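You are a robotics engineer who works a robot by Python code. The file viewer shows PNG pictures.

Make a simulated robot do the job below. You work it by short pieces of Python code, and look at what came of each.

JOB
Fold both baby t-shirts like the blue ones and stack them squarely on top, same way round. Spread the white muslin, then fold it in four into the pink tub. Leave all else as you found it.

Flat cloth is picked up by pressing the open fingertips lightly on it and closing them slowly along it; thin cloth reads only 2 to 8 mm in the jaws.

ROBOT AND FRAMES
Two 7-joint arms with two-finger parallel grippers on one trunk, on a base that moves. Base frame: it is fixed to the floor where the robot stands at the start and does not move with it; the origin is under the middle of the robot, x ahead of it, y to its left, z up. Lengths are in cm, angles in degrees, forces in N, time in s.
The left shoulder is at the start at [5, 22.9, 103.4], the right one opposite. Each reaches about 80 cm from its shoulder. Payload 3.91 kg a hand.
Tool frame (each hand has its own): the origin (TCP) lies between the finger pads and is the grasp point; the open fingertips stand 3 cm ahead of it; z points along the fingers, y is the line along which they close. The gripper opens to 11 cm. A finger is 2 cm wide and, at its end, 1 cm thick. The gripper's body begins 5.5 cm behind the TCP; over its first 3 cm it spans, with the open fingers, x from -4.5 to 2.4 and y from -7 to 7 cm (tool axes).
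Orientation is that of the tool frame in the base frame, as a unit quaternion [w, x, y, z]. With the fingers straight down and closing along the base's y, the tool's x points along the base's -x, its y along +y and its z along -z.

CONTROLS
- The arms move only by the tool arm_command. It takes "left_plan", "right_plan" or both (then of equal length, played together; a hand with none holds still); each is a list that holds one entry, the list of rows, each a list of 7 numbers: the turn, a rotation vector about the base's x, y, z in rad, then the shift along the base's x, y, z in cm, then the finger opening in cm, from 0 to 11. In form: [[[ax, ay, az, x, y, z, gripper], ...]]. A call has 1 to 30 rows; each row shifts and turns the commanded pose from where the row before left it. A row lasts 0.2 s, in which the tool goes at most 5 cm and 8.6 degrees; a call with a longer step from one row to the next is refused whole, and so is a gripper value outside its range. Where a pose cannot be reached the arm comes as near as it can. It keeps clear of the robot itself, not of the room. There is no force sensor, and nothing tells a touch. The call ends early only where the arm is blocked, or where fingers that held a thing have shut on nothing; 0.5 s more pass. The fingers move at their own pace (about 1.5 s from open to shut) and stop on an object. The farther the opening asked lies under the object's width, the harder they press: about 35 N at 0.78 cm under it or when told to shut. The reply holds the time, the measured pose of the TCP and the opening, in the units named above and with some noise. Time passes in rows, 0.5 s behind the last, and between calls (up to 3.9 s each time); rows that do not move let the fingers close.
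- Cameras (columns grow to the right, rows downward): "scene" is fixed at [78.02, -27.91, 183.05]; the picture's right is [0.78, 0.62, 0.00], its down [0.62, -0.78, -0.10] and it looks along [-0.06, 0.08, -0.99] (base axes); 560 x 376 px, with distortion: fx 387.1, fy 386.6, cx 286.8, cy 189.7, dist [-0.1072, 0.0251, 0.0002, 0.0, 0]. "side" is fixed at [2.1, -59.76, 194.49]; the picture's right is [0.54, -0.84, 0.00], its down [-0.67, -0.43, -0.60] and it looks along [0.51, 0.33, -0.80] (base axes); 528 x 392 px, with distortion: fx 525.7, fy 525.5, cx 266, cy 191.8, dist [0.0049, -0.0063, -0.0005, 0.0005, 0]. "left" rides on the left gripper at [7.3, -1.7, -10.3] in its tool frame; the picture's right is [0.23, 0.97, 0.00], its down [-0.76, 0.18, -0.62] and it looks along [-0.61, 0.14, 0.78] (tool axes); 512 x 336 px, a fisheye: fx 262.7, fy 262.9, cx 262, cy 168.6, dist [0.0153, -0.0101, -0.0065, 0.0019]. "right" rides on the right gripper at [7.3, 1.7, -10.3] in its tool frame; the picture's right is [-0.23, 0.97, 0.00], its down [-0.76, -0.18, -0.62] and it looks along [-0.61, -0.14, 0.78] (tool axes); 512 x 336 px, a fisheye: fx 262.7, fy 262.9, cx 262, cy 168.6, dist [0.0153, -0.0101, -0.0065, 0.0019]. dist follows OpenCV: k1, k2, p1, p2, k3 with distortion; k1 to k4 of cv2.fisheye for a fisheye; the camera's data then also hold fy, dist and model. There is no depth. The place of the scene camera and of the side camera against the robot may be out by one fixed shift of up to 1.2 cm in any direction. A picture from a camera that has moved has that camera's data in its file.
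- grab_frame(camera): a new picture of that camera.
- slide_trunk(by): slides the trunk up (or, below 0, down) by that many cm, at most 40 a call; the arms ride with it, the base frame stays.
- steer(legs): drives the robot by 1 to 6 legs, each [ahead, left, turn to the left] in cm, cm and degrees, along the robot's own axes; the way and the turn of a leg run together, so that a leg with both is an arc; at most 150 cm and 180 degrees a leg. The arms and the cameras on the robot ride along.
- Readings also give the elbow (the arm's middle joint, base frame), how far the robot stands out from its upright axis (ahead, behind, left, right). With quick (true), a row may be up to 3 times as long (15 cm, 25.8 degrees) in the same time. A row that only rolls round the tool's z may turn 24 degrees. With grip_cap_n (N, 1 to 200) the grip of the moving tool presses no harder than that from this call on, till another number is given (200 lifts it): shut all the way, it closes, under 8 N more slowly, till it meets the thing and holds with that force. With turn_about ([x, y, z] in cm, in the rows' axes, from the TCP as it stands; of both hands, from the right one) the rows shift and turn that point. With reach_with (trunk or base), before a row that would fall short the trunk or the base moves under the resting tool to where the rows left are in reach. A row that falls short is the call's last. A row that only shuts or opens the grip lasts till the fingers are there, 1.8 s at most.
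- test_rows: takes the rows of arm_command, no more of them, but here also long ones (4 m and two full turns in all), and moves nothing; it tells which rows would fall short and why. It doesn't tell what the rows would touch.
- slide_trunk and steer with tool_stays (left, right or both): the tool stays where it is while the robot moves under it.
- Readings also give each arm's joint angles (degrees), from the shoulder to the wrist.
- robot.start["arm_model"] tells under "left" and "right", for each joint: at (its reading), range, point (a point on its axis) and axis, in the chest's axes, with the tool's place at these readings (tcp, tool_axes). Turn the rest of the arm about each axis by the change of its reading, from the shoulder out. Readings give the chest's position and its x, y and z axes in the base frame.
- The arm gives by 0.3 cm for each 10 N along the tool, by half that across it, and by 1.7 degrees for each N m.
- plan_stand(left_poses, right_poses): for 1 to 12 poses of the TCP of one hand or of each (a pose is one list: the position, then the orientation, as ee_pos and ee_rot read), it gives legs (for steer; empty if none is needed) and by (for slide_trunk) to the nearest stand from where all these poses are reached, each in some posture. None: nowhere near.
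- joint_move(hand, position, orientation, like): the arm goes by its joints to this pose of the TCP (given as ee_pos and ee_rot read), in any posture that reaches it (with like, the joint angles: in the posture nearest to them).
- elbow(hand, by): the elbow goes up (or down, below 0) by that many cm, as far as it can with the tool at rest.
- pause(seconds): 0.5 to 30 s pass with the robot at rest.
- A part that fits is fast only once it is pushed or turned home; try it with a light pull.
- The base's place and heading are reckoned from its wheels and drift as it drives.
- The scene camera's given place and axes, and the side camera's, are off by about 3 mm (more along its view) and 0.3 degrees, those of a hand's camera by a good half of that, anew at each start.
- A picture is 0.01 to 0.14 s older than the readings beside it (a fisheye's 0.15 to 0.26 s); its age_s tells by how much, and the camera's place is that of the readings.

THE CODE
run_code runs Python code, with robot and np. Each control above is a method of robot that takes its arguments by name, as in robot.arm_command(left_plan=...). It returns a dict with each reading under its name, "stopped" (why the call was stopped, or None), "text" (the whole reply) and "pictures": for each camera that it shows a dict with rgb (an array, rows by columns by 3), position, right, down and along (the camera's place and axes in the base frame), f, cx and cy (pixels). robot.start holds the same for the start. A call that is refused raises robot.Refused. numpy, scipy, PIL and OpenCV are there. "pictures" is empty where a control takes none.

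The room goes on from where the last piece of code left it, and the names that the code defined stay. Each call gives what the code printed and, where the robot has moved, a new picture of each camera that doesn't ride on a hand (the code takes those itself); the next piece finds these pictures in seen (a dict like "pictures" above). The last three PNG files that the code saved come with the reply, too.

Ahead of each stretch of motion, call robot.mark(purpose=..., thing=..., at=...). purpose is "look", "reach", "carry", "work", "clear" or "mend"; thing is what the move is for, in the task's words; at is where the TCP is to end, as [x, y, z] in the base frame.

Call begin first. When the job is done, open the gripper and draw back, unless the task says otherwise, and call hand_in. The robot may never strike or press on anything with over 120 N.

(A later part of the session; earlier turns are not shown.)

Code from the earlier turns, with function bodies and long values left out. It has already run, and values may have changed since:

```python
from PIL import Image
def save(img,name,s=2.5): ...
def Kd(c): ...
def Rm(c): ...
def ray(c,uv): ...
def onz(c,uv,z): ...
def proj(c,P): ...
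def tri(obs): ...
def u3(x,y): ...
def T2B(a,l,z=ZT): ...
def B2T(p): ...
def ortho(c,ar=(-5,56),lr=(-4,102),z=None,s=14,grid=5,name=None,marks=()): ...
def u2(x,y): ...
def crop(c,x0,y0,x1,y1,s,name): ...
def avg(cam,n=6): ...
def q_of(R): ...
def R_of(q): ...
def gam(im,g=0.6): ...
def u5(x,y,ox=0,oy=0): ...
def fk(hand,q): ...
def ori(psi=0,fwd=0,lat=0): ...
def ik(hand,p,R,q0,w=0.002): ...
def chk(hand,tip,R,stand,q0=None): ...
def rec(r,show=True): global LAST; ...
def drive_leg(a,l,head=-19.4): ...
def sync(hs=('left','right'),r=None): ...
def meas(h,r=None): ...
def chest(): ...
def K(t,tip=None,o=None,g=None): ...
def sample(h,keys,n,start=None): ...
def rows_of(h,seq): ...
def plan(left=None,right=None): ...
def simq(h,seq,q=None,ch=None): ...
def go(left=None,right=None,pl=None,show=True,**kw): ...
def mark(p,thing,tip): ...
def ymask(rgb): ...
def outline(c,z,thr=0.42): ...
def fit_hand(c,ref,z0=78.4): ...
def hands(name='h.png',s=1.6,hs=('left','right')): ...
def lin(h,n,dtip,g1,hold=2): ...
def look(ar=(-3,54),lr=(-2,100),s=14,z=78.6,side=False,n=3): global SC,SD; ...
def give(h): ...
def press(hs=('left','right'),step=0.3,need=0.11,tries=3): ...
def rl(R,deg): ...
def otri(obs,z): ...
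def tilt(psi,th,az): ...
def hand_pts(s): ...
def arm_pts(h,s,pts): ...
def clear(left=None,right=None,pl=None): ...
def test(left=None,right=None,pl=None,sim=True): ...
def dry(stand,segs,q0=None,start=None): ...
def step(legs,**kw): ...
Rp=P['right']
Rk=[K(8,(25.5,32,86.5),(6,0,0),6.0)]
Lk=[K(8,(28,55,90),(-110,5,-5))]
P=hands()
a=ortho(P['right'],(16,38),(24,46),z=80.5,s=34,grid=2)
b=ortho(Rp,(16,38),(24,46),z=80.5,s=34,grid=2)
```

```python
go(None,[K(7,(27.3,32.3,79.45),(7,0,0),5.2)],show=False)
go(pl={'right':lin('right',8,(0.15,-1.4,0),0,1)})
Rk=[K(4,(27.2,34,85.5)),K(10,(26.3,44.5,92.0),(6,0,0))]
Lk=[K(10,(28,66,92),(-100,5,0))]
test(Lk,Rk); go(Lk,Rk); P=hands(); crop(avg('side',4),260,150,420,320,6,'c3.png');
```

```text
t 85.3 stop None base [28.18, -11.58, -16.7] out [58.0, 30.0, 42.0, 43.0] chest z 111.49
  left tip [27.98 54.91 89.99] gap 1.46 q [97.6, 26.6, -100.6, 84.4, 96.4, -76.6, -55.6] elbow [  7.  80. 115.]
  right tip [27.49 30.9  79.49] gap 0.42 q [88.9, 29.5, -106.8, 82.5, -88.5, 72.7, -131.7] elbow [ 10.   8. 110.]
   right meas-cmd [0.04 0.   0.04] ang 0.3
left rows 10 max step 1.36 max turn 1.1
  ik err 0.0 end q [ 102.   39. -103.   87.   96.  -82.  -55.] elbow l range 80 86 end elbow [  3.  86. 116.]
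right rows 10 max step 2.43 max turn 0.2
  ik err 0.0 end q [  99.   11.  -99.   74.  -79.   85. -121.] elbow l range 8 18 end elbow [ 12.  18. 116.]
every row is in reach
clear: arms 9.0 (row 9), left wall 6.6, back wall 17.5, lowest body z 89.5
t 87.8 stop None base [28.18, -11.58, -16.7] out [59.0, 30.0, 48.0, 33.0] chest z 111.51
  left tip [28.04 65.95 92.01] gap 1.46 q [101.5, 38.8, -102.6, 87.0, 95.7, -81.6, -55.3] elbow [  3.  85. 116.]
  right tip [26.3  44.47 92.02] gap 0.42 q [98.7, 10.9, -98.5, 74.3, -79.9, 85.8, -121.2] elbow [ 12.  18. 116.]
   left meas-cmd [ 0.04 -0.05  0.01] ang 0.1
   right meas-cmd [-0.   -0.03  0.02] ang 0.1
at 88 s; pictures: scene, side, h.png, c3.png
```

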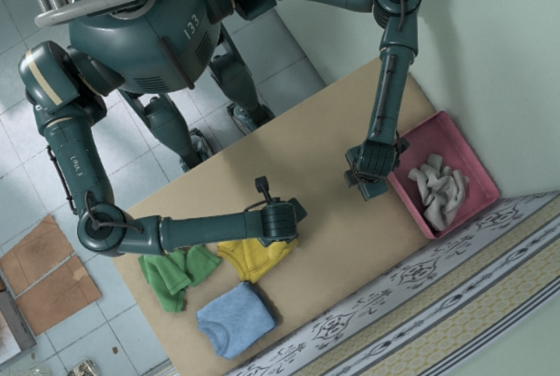

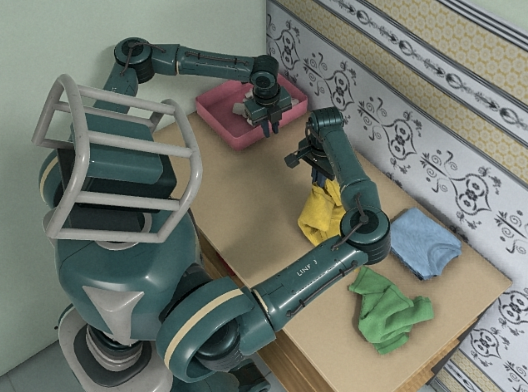

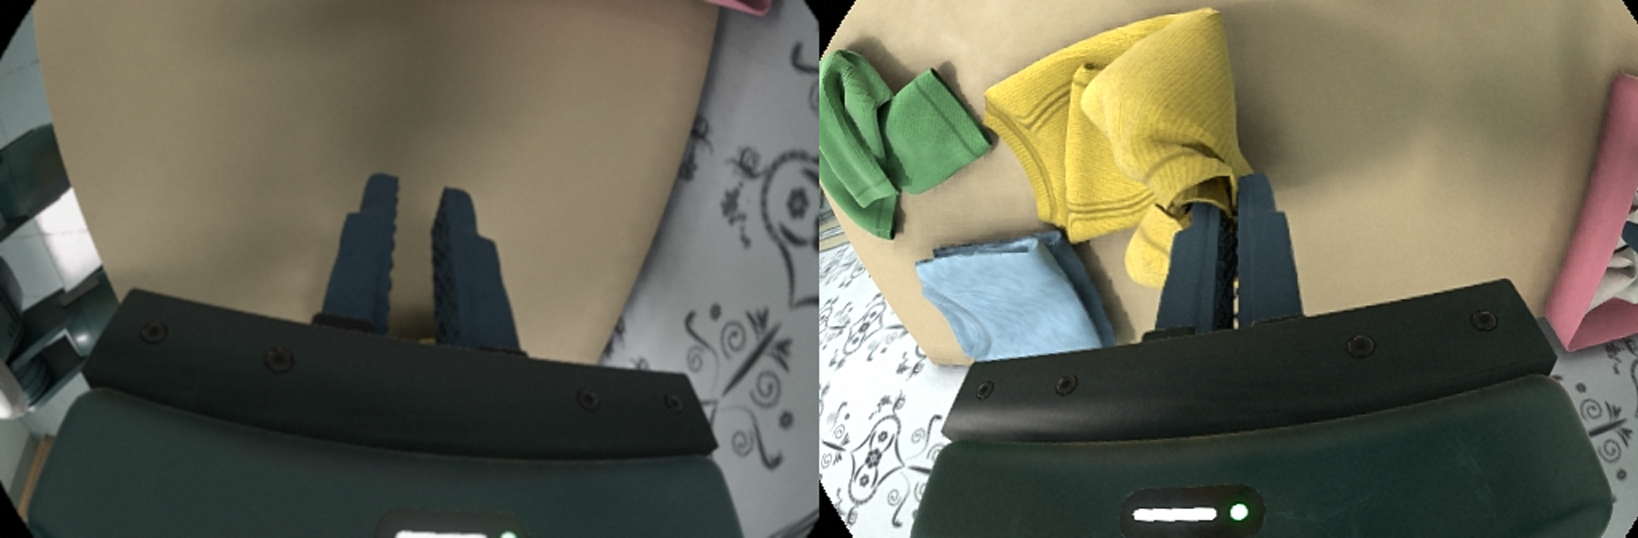

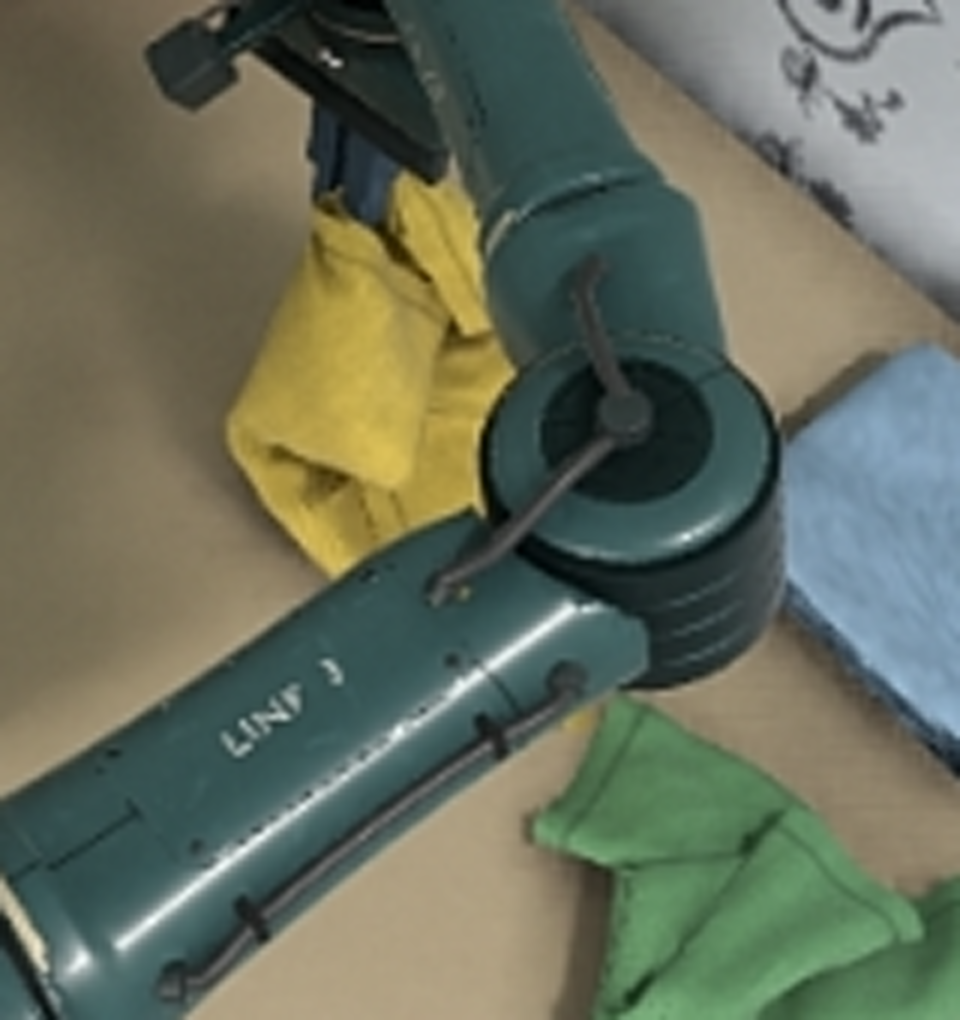

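```python
mark('mend','yellow t-shirt (lay the lower half back)',(22.6,62.5,79.6))
Rk=[K(5,(24.6,54,88.3)),K(11,(22.8,62.5,79.8),(7,0,0))]
Lk=[K(8,(32,78,96),(-100,5,0))]
test(Lk,Rk)
```

```text
left rows 11 max step 2.05 max turn 0.0
  ik err 0.0 end q [ 104.   43. -102.   69.   98.  -87.  -78.] elbow l range 86 87 end elbow [  2.  87. 117.]
right rows 11 max step 2.17 max turn 0.2
  ik err 0.79 end q [  77.  -22.  -90.   40. -101.   82. -122.] elbow l range 20 35 end elbow [  8.  35. 105.]
right hand would fall short: row 11 (row 11: joint 2 at its end (1 is at the shoulder); short by 1.0 cm and 0.0 degrees; no clear posture reaches the last pose from here; it does with the base 10.0 cm ahead and 0.0 to the left; it does with the tool turned by [8.0, -13.0, 0.0] degrees about the base axes; with reach_with the robot looks for a place from which the rows are in reach)
clear: arms 6.8 (row 10), left wall 4.7, back wall 13.5, lowest body z 88.2
at 88 s; pictures: scene, side
```

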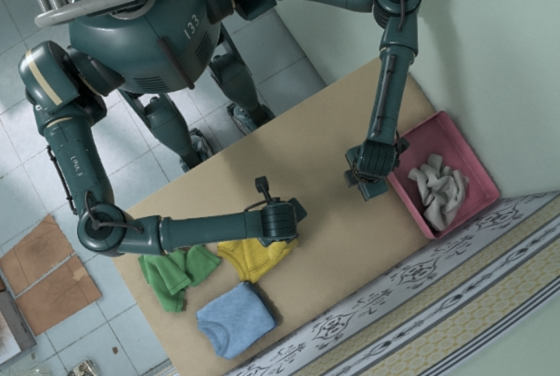

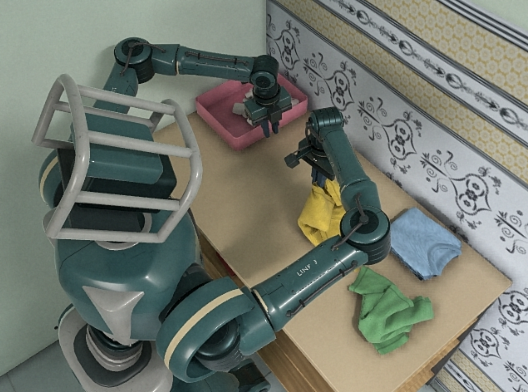

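```python
Rk=[K(5,(24.6,54,88.3)),K(11,(22.6,62.0,80.0),(7,6,4))]
test(Lk,Rk); go(Lk,Rk); P=hands(); crop(avg('side',4),240,140,420,320,5,'c3.png');
```

```text
left rows 11 max step 2.05 max turn 0.0
  ik err 0.0 end q [ 104.   43. -102.   69.   98.  -87.  -78.] elbow l range 86 87 end elbow [  2.  87. 117.]
right rows 11 max step 2.21 max turn 1.2
  ik err 0.0 end q [  85.  -18. -105.   52.  -89.   71. -114.] elbow l range 20 33 end elbow [  9.  33. 109.]
every row is in reach
clear: arms 7.6 (row 2), left wall 4.7, back wall 13.5, lowest body z 87.9
t 91.0 stop None base [28.18, -11.58, -16.7] out [63.0, 30.0, 49.0, 30.0] chest z 111.59
  left tip [31.97 77.92 96.02] gap 1.46 q [103.3, 43.5, -101.2, 69.1, 97.7, -87.1, -77.8] elbow [  2.  87. 117.]
  right tip [22.62 62.01 79.98] gap 0.42 q [85.1, -17.5, -104.8, 52.3, -90.3, 70.8, -113.5] elbow [ 10.  33. 109.]
   left meas-cmd [-0.03 -0.08  0.02] ang 0.2
   right meas-cmd [ 0.02  0.01 -0.02] ang 0.3
at 91 s; pictures: scene, side, h.png, c3.png
```

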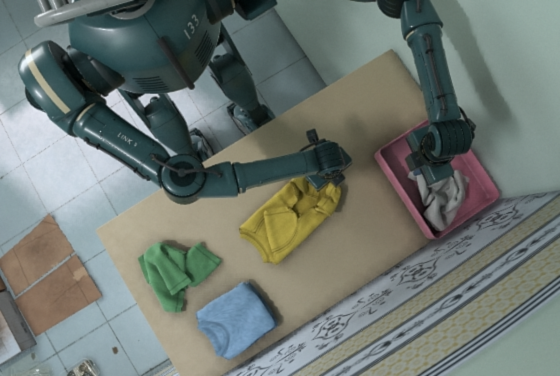

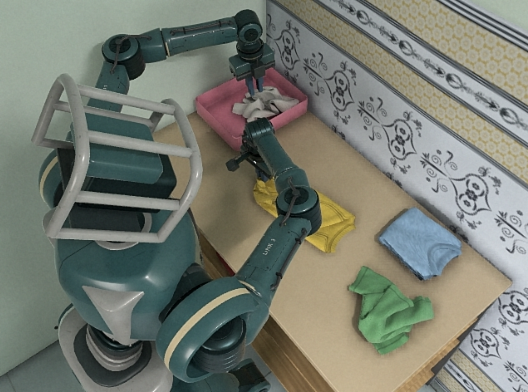

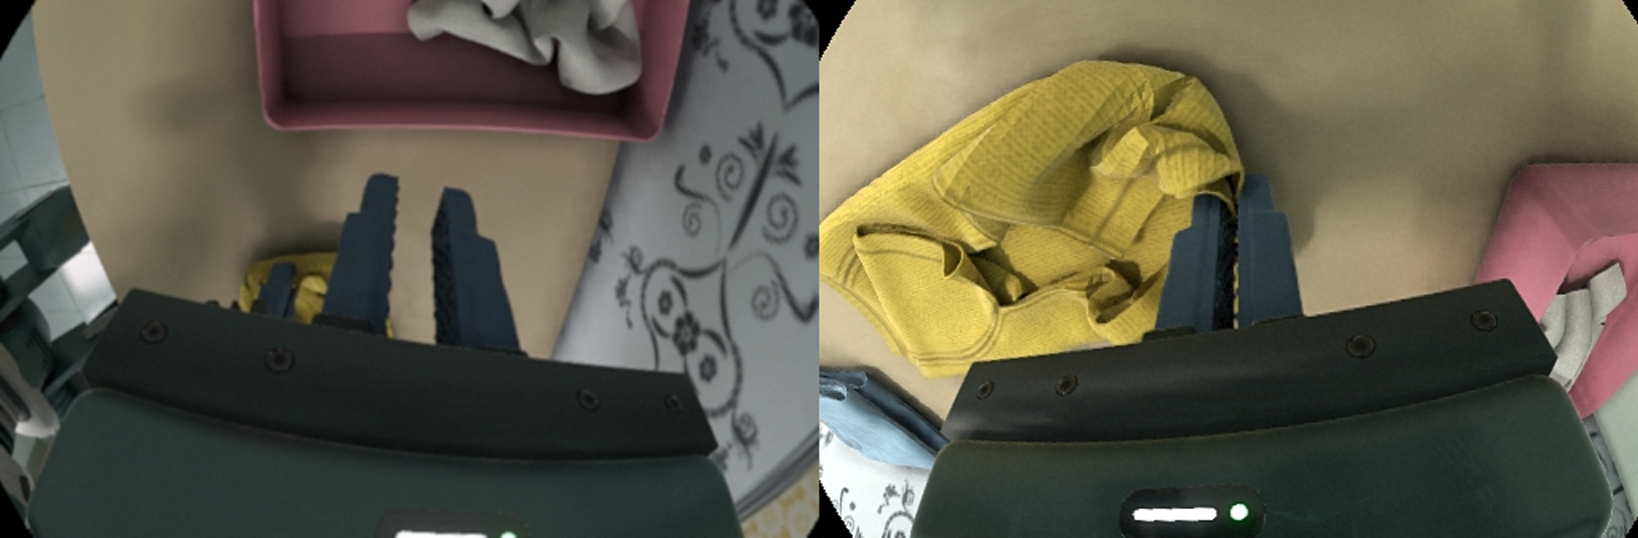

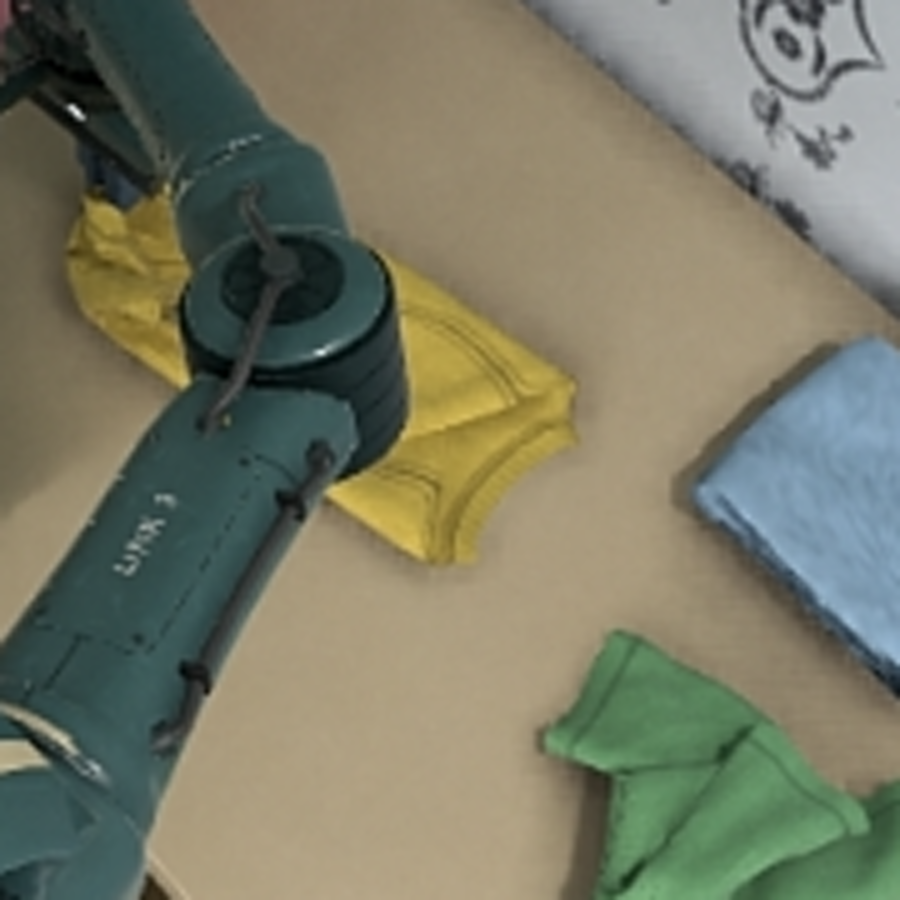

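```python
mark('clear','yellow t-shirt',(17,42,92))
Rk=[K(3,(22.6,62.2,80.2),None,3.0),K(6,(22.2,61.5,87)),K(14,(14,38,92),(-25,5,0))]
test(None,Rk); go(None,Rk); P=hands(); look((8,42),(25,75),s=22,z=79.2,side=True)
```

```text
right rows 14 max step 4.96 max turn 4.0
  ik err 0.0 end q [ 105.   30. -101.  117.  -85.   81.  -67.] elbow l range 8 33 end elbow [  9.   8. 118.]
every row is in reach
clear: arms 7.8 (row 5), left wall 4.6, back wall 13.5, lowest body z 87.9
t 99.2 stop None base [28.17, -11.58, -16.7] out [63.0, 30.0, 49.0, 42.0] chest z 111.56
  left tip [31.97 77.91 96.01] gap 1.46 q [103.3, 43.5, -101.1, 69.1, 97.7, -87.1, -77.8] elbow [  2.  87. 117.]
  right tip [13.99 38.   92.02] gap 3.02 q [105.3, 29.7, -101.8, 116.9, -85.0, 79.9, -66.8] elbow [  9.   8. 119.]
   right meas-cmd [-0.01 -0.    0.02] ang 0.4
at 99 s; pictures: scene, side, h.png, o1.png, o2.png
```

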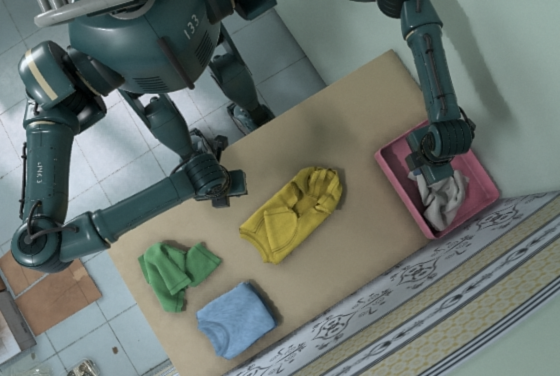

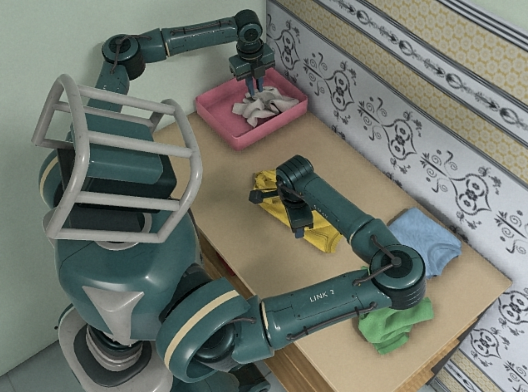

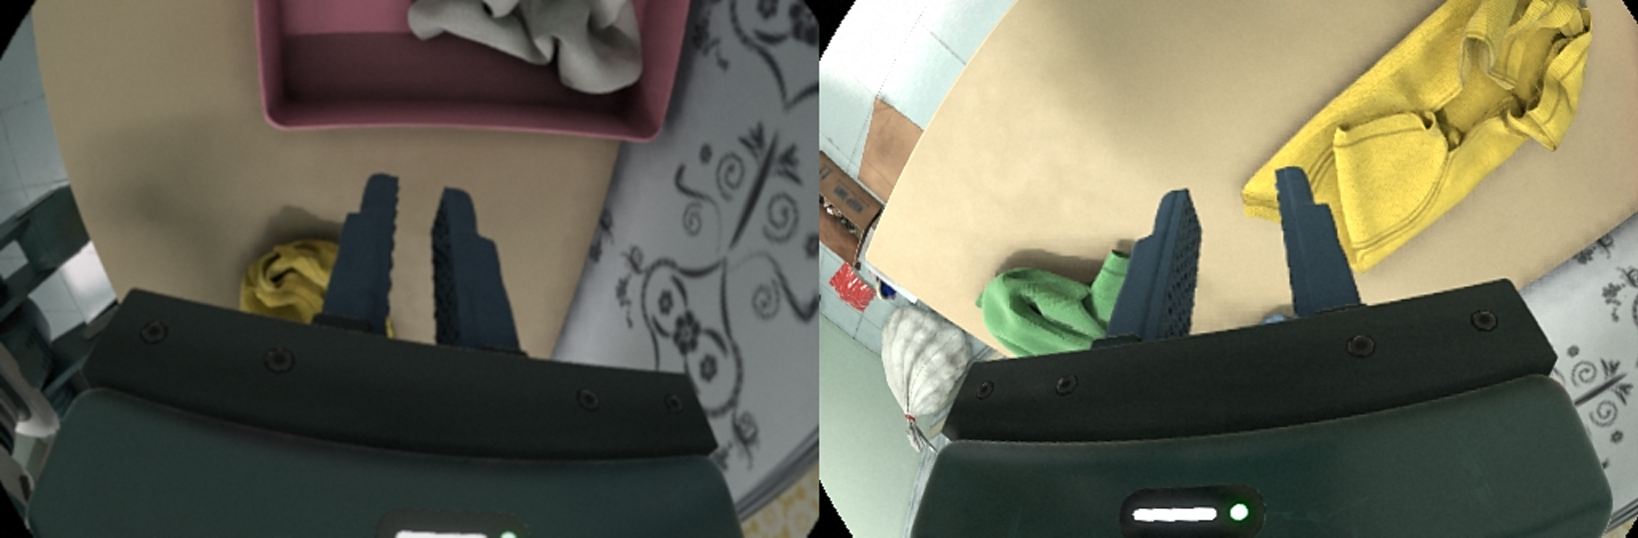

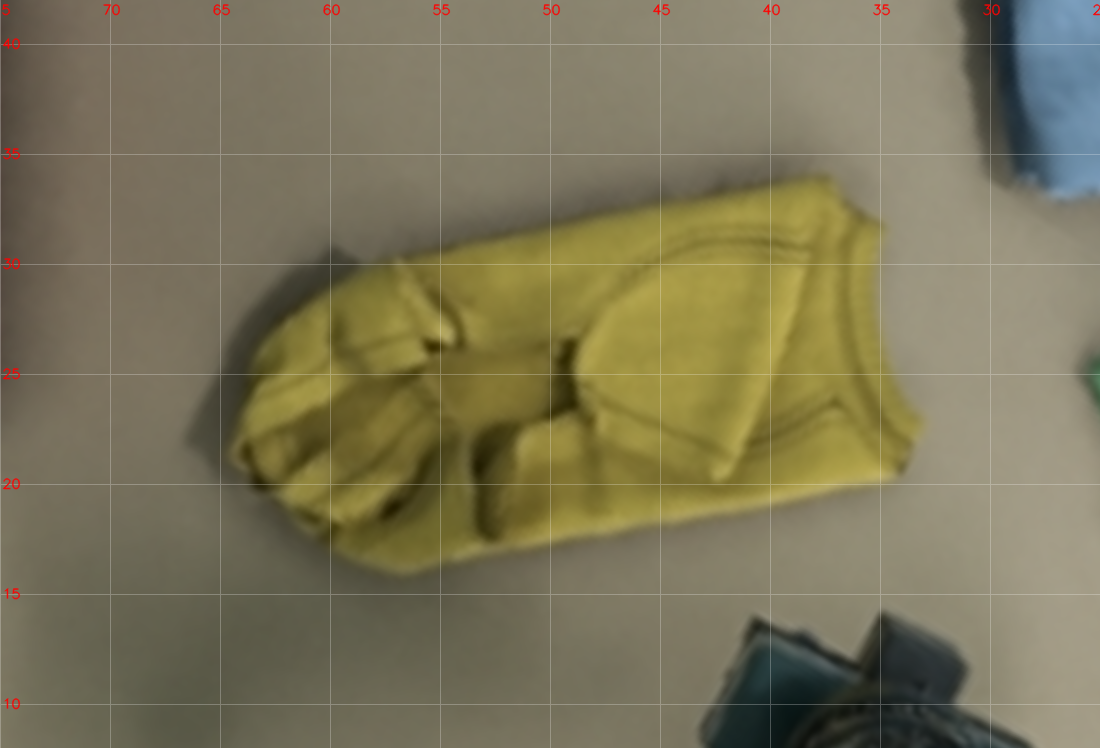

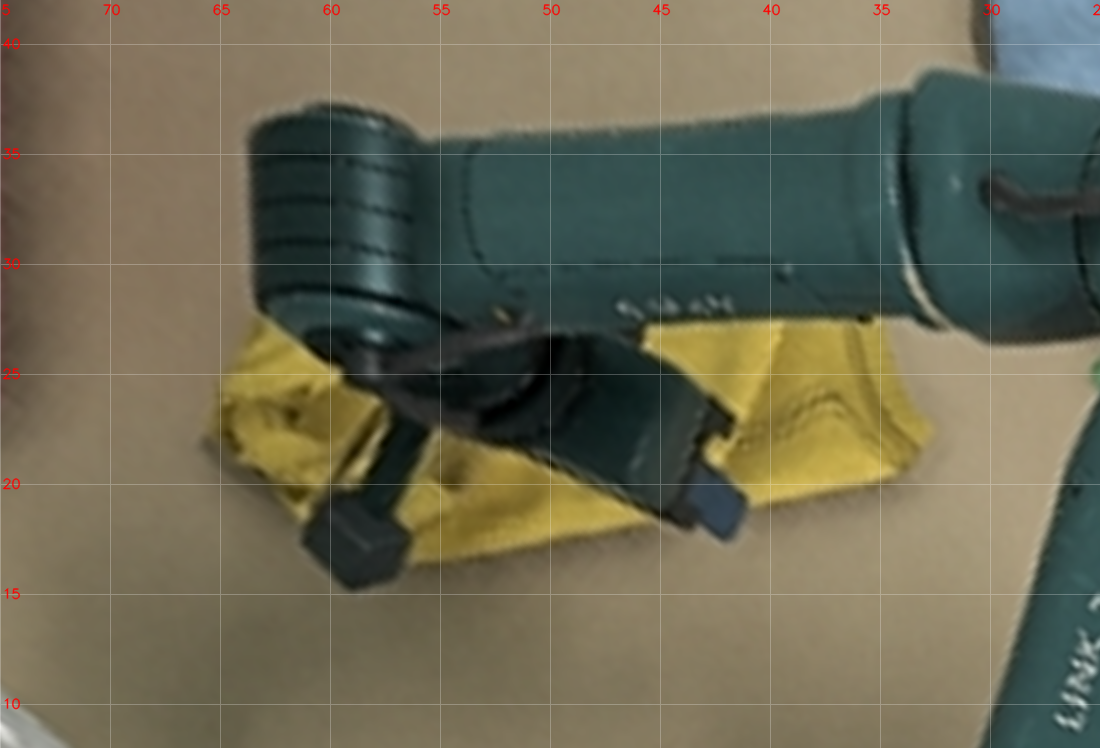

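```python
mark('mend','yellow t-shirt (hold it, pull the hem straight)',(23,60,86))
Lk=[K(12,(24,60.5,87),(-170,0,0),4)]
Rk=[K(12,(25.6,43,83),(-80,0,20),8)]
test(Lk,Rk); go(Lk,Rk); P=hands()
SC=avg('scene',3); Lc=avg('left',3); Rc_=avg('right',3)
a=ortho(Lc,(13,34),(48,68),z=79.5,s=38,grid=2); b=ortho(Rc_,(13,34),(48,68),z=79.5,s=38,grid=2); Image.fromarray(np.hstack([gam(a,.8),b])).save('o2.png'); print(B2T(Lc['position']),B2T(Rc_['position']))
c=dict(Lc); c['rgb']=gam(Lc['rgb'],.7); crop(c,170,30,400,220,6,'c1.png');
```

```text
left rows 12 max step 2.19 max turn 5.8
  ik err 0.0 end q [  95.   34. -102.   92.   94.  -81. -115.] elbow l range 83 88 end elbow [  5.  83. 114.]
right rows 12 max step 1.61 max turn 4.9
  ik err 0.0 end q [  88.   26. -101.   86.  -81.   60.  -41.] elbow l range 8 10 end elbow [ 10.  10. 110.]
every row is in reach
clear: arms 5.6 (row 11), left wall 4.6, back wall 13.9, lowest body z 89.5
t 102.0 stop None base [28.18, -11.58, -16.7] out [59.0, 30.0, 45.0, 41.0] chest z 111.5
  left tip [24.02 60.36 87.02] gap 3.96 q [95.8, 33.9, -102.5, 92.1, 94.2, -80.5, -115.3] elbow [  5.  83. 114.]
  right tip [25.6  42.95 82.95] gap 8.03 q [87.8, 25.9, -101.2, 85.8, -80.5, 60.1, -41.4] elbow [ 10.  10. 110.]
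   left meas-cmd [ 0.02 -0.14  0.02] ang 0.4
   right meas-cmd [ 0.   -0.05 -0.05] ang 0.2
[ 30.70959868  63.11397903 100.39      ] [26.2118434  45.29848304 97.96      ]
at 102 s; pictures: scene, side, h.png, o2.png, c1.png
```

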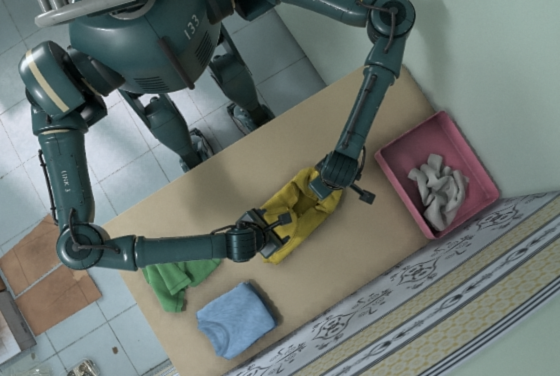

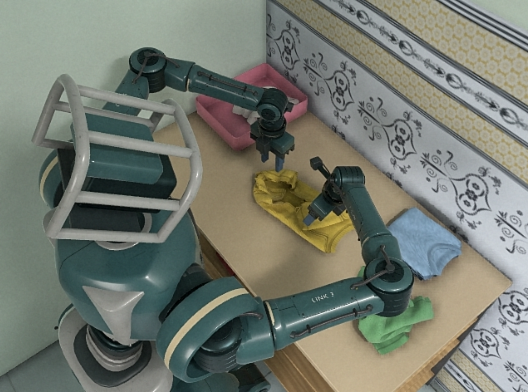

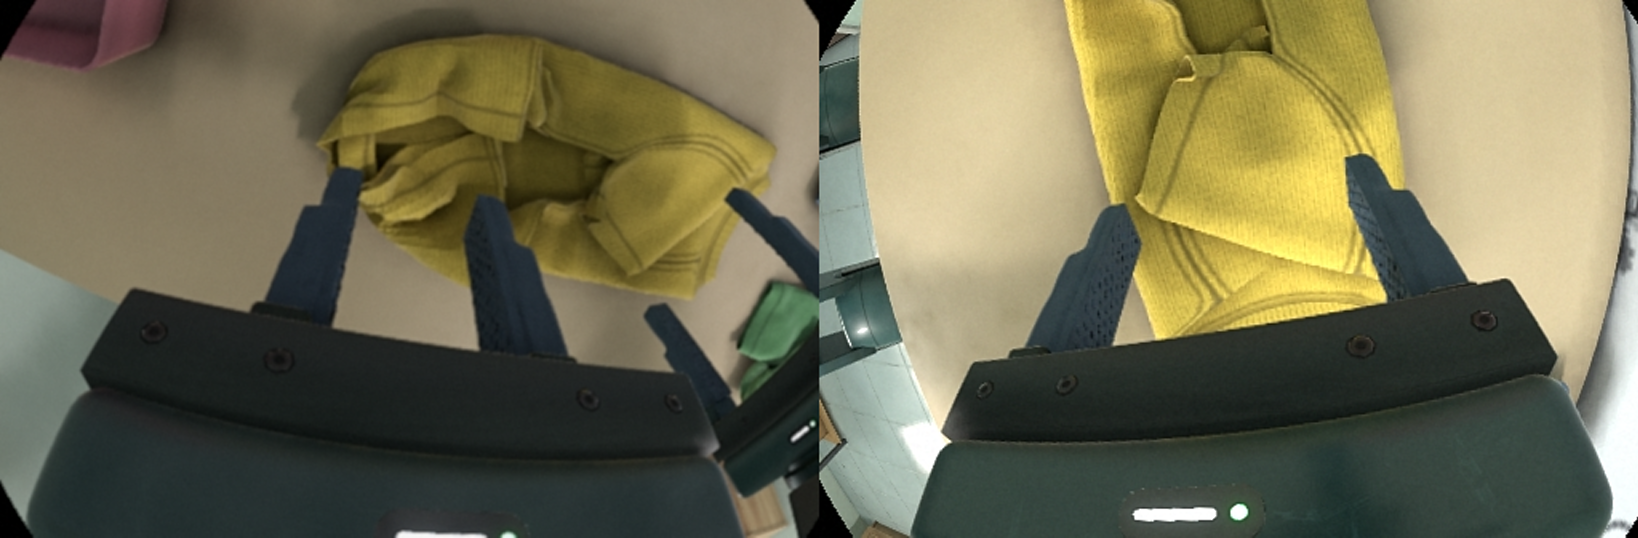

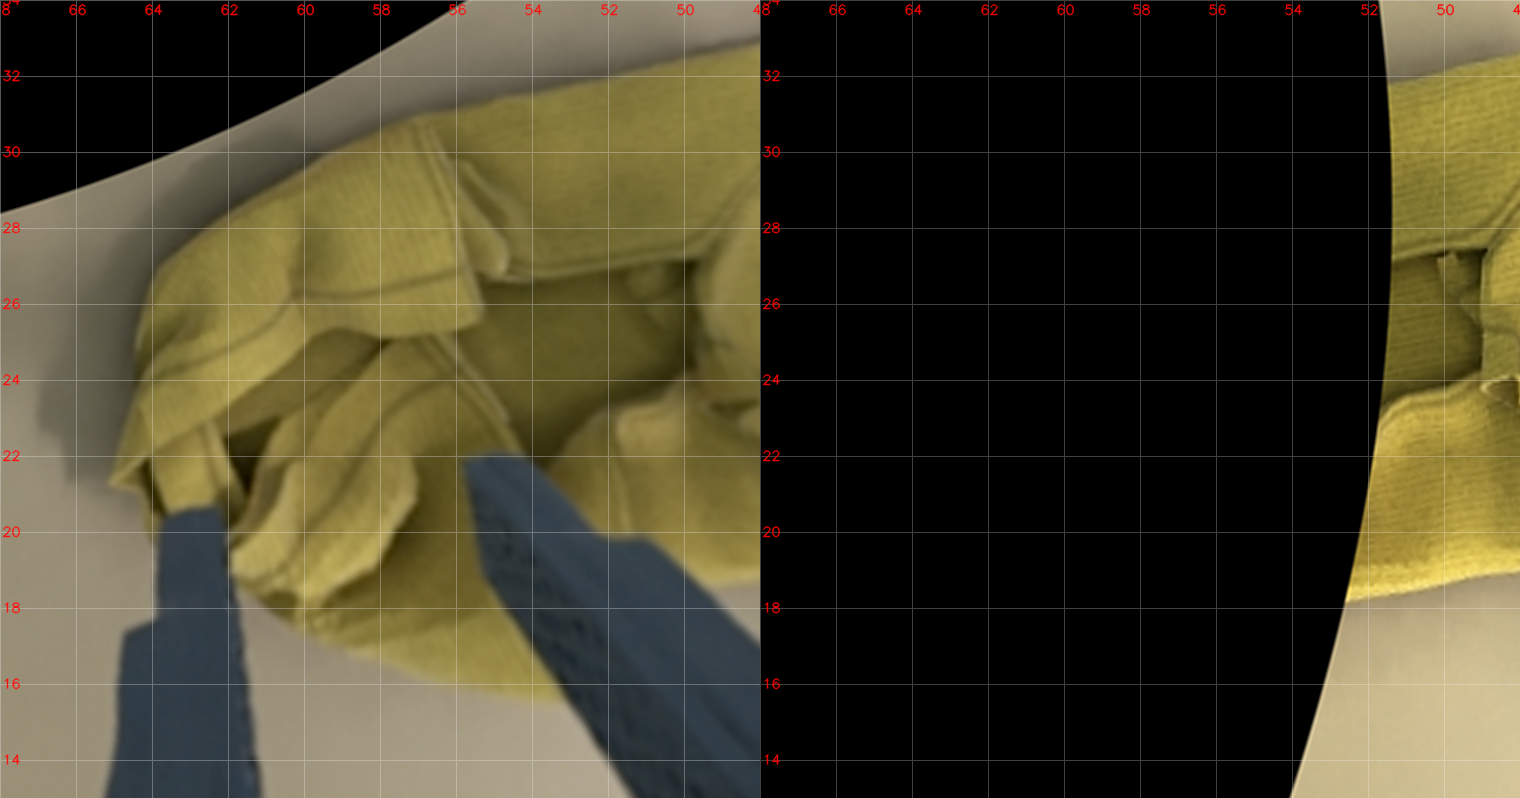

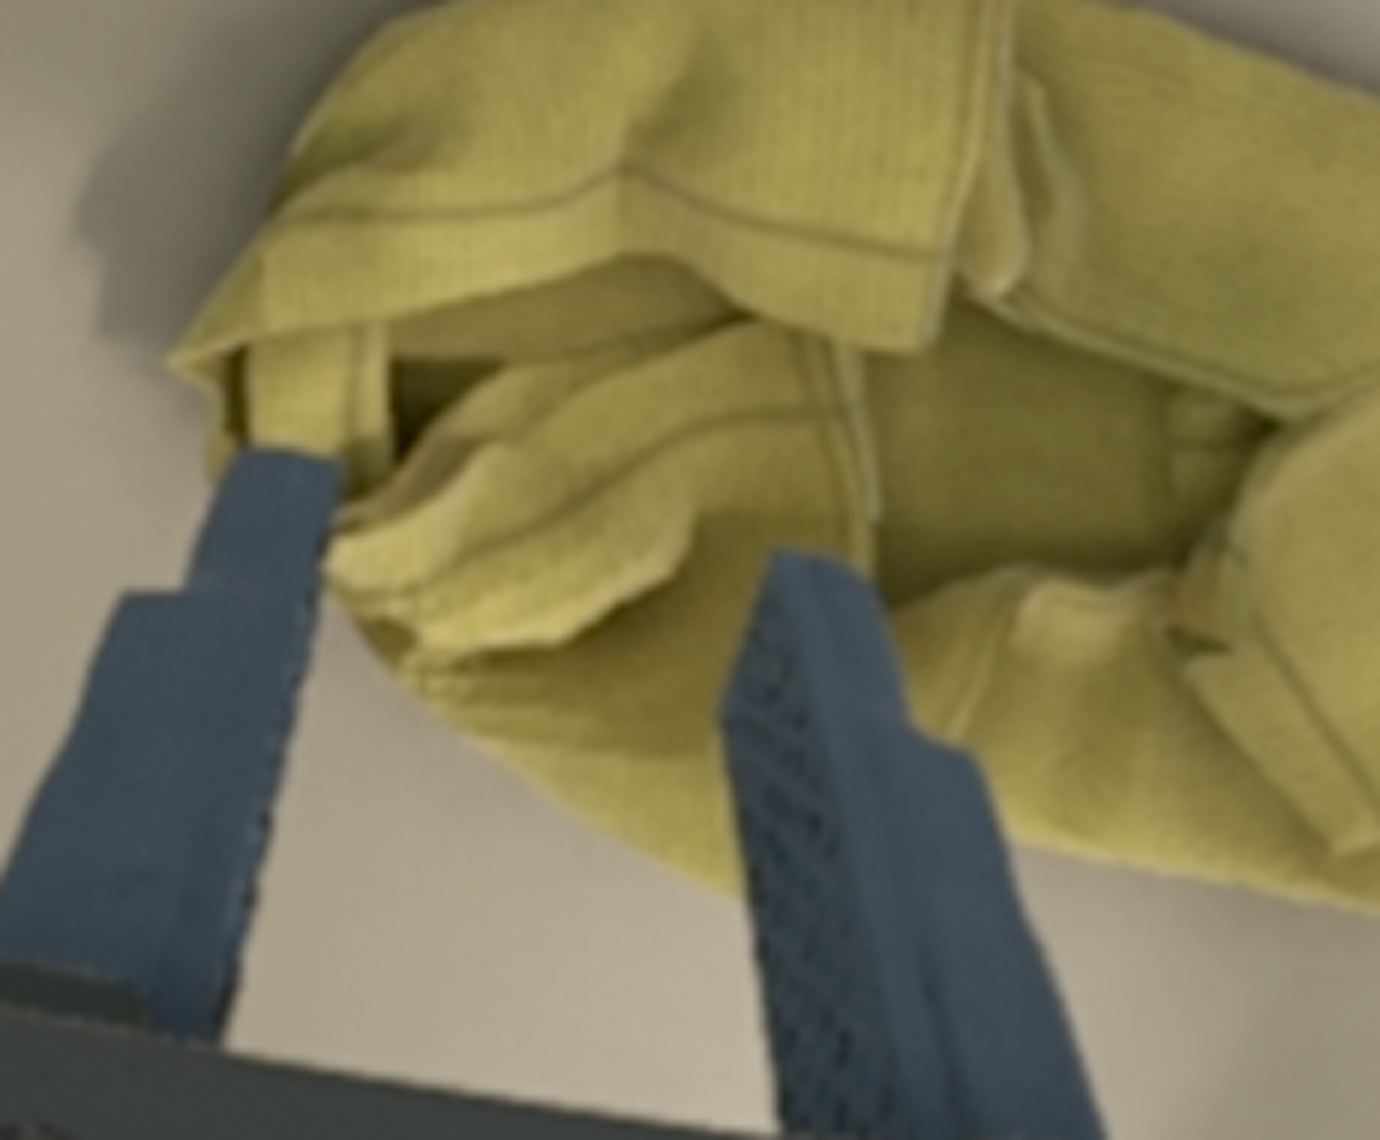

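```python
SD=avg('side',8); SC=avg('scene',8)
OFF={'left':np.array([.45,.6,-.65]),'right':np.array([.8,.3,-.5])}
ims=[ortho(c,(13,34),(48,68),z=z,s=28,grid=2) for c,z in ((SC,80.1),(SD,80.1),(Lc,79.45))]; Image.fromarray(gam(np.hstack(ims),.8)).save('o2.png')
crop(SD,245,160,320,230,14,'c1.png');
```

```text
at 102 s; pictures: o2.png, c1.png
```

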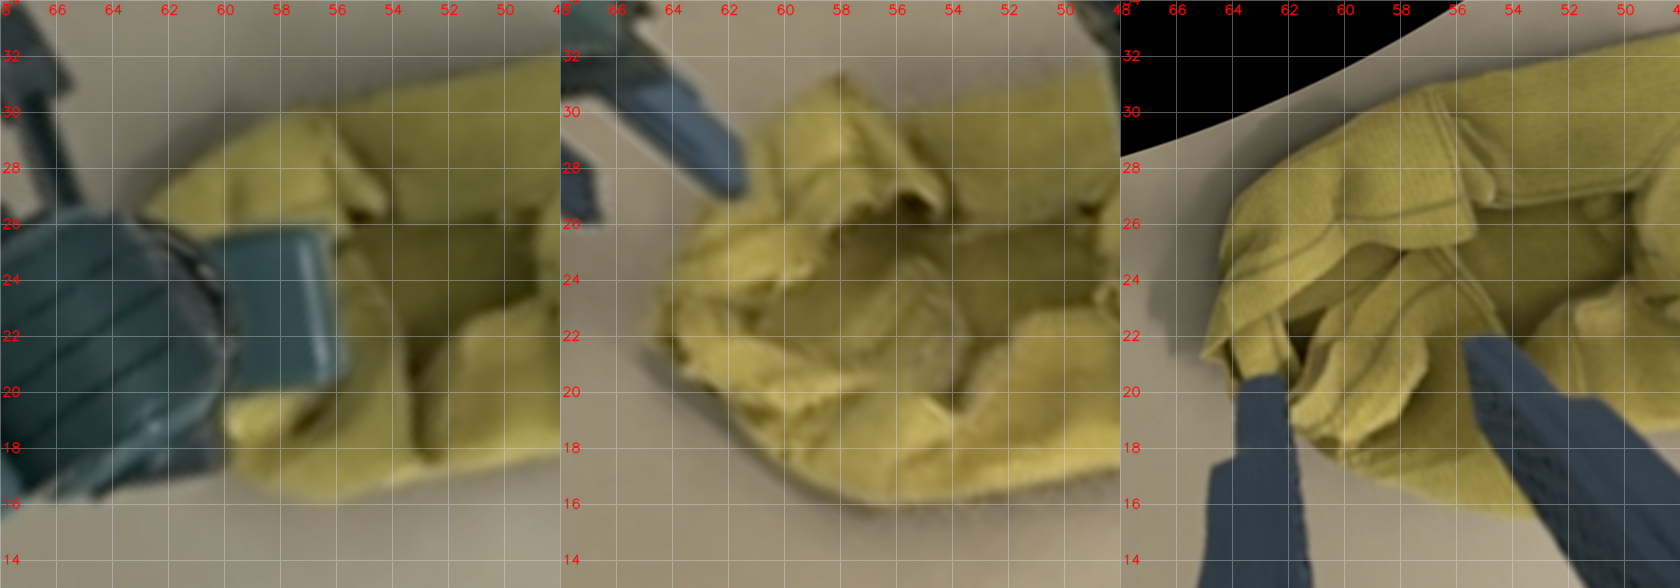

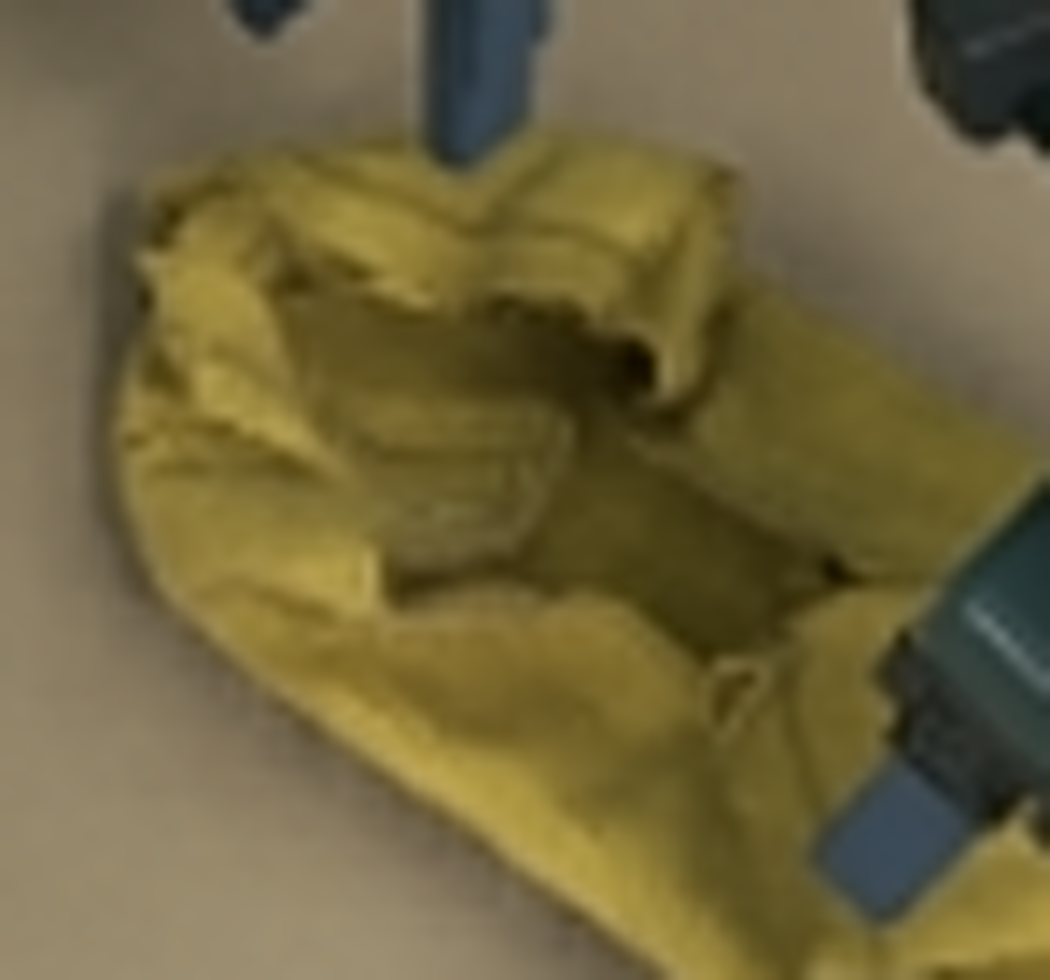

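```python
Lk=[K(9,(24.9,57.2,85.0),(-90,35,0),4),K(14,(27.4,57.2,80.3))]
Rk=[K(6,(25.6,43,79.7)),K(9,(25.6,43,78.8))]
test(Lk,Rk)
```

```text
left rows 14 max step 1.36 max turn 9.6
  ik err 0.0 end q [  79.   36. -102.  108.   40.  -68.   -6.] elbow l range 84 87 end elbow [  4.  84. 106.]
right rows 14 max step 0.69 max turn 0.0
  ik err 0.0 end q [  84.   25. -103.   83.  -83.   57.  -42.] elbow l range 10 11 end elbow [ 10.  11. 108.]
every row is in reach
clear: arms 4.3 (row 4), left wall 5.5, back wall 18.7, lowest body z 83.7
at 102 s; pictures: scene, side
```

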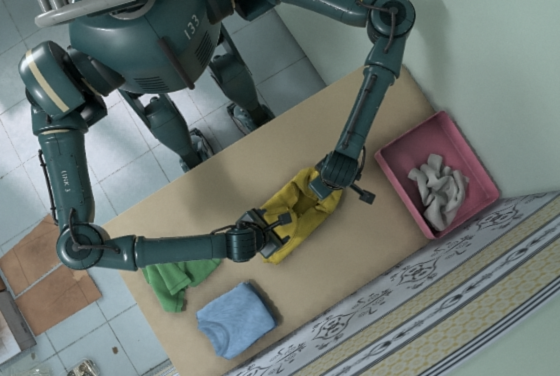

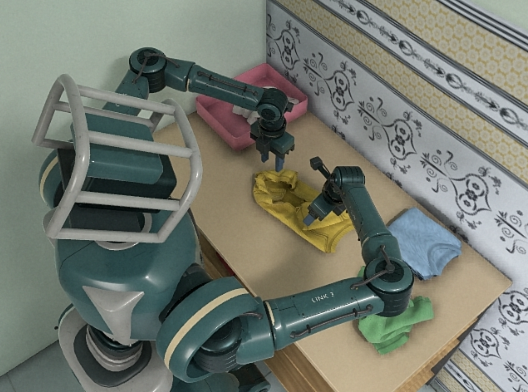

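```python
Lk=[K(11,(24.6,57.2,84.6),(-90,35,0),4),K(16,(27.4,57.2,80.3))]
go(Lk,Rk); press(('right',)); P=hands()
```

```text
t 105.8 stop None base [28.17, -11.58, -16.7] out [56.0, 30.0, 46.0, 41.0] chest z 111.47
  left tip [27.4  57.06 80.32] gap 3.96 q [81.3, 35.2, -104.3, 107.9, 40.5, -67.4, -4.8] elbow [  5.  84. 107.]
  right tip [25.61 42.99 78.84] gap 8.03 q [83.6, 24.7, -102.7, 83.1, -82.9, 56.7, -42.9] elbow [ 10.  11. 108.]
   left meas-cmd [ 0.   -0.14  0.02] ang 0.2
   right meas-cmd [ 0.01 -0.01  0.04] ang 0.4
{'right': (0.27, array([25.58, 42.99, 78.77]))}
at 106 s; pictures: scene, side, h.png
```

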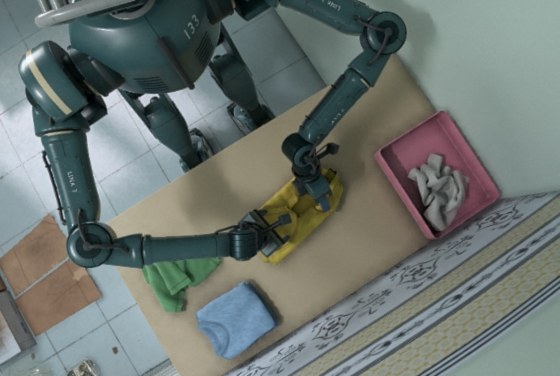

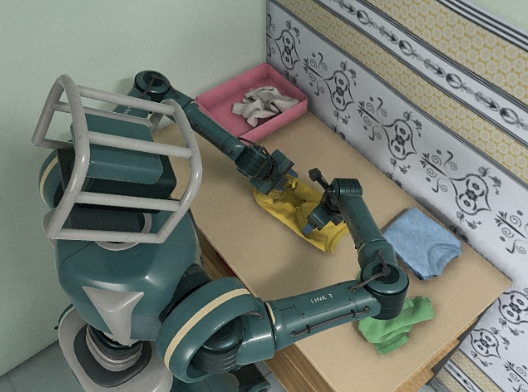

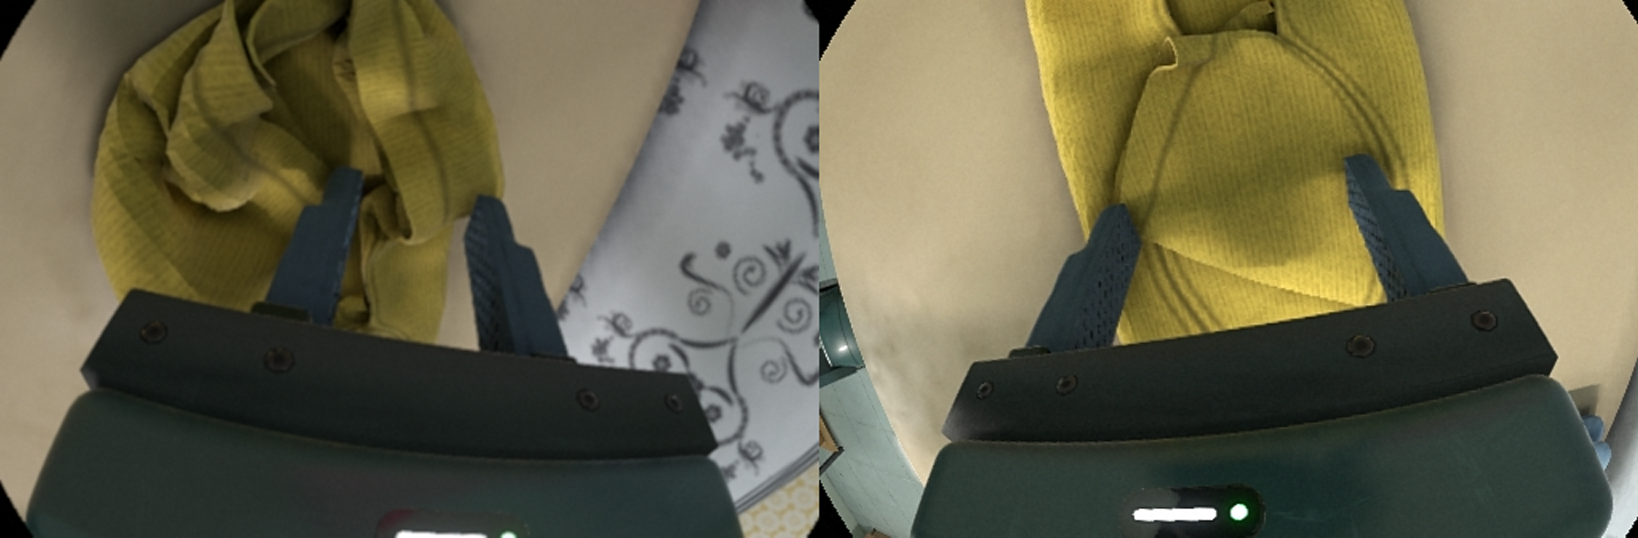

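```python
def tubclear(h,seq):
    m=99
    for s in seq:
        A,r=arm_pts(h,s,None); lo=np.array([23.2,74.3,70]); hi=np.array([51,98,85.3]); d=np.linalg.norm(np.maximum(0,np.maximum(lo-A,A-hi)),axis=1)-r; m=min(m,d.min())
    return round(float(m),1)
go(pl={'left':lin('left',6,(0,0,0),0,1)})
Lk=[K(3,(28.3,58.2,83.2)),K(8,(30.5,63.5,84.3),tilt(-105,25,-10)),K(12,(31.3,67.6,81.6),tilt(-115,15,-15))]
pl=plan(Lk); test(pl=pl); print('tub',tubclear('left',pl['left'])); go(pl=pl); P=hands(); crop(avg('side',4),235,140,355,260,8,'c3.png');
```

```text
t 108.9 stop None base [28.18, -11.58, -16.7] out [56.0, 30.0, 46.0, 41.0] chest z 111.47
  left tip [27.4  57.11 80.35] gap 0.23 q [81.2, 35.3, -104.2, 108.0, 40.3, -67.4, -4.8] elbow [  4.  84. 107.]
  right tip [25.56 42.99 78.75] gap 8.02 q [83.5, 24.6, -102.6, 82.8, -82.7, 56.7, -43.1] elbow [ 10.  11. 108.]
   left meas-cmd [ 0.   -0.09  0.05] ang 0.2
left rows 12 max step 1.43 max turn 3.5
  ik err 0.0 end q [  87.   42. -102.   86.   82.  -63.  -71.] elbow l range 84 87 end elbow [  3.  87. 110.]
every row is in reach
clear: arms 4.8 (row 0), left wall 4.7, back wall 16.2, lowest body z 85.0
tub 3.9
t 111.7 stop None base [28.18, -11.58, -16.7] out [61.0, 30.0, 49.0, 41.0] chest z 111.37
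  left tip [31.28 67.57 81.64] gap 0.23 q [88.5, 41.9, -103.2, 85.8, 82.2, -62.5, -70.5] elbow [  3.  87. 110.]
  right tip [25.56 43.   78.75] gap 8.02 q [83.5, 24.6, -102.6, 82.9, -82.7, 56.8, -43.1] elbow [ 10.  11. 108.]
   left meas-cmd [-0.02 -0.03  0.04] ang 0.2
at 112 s; pictures: scene, side, h.png, c3.png
```

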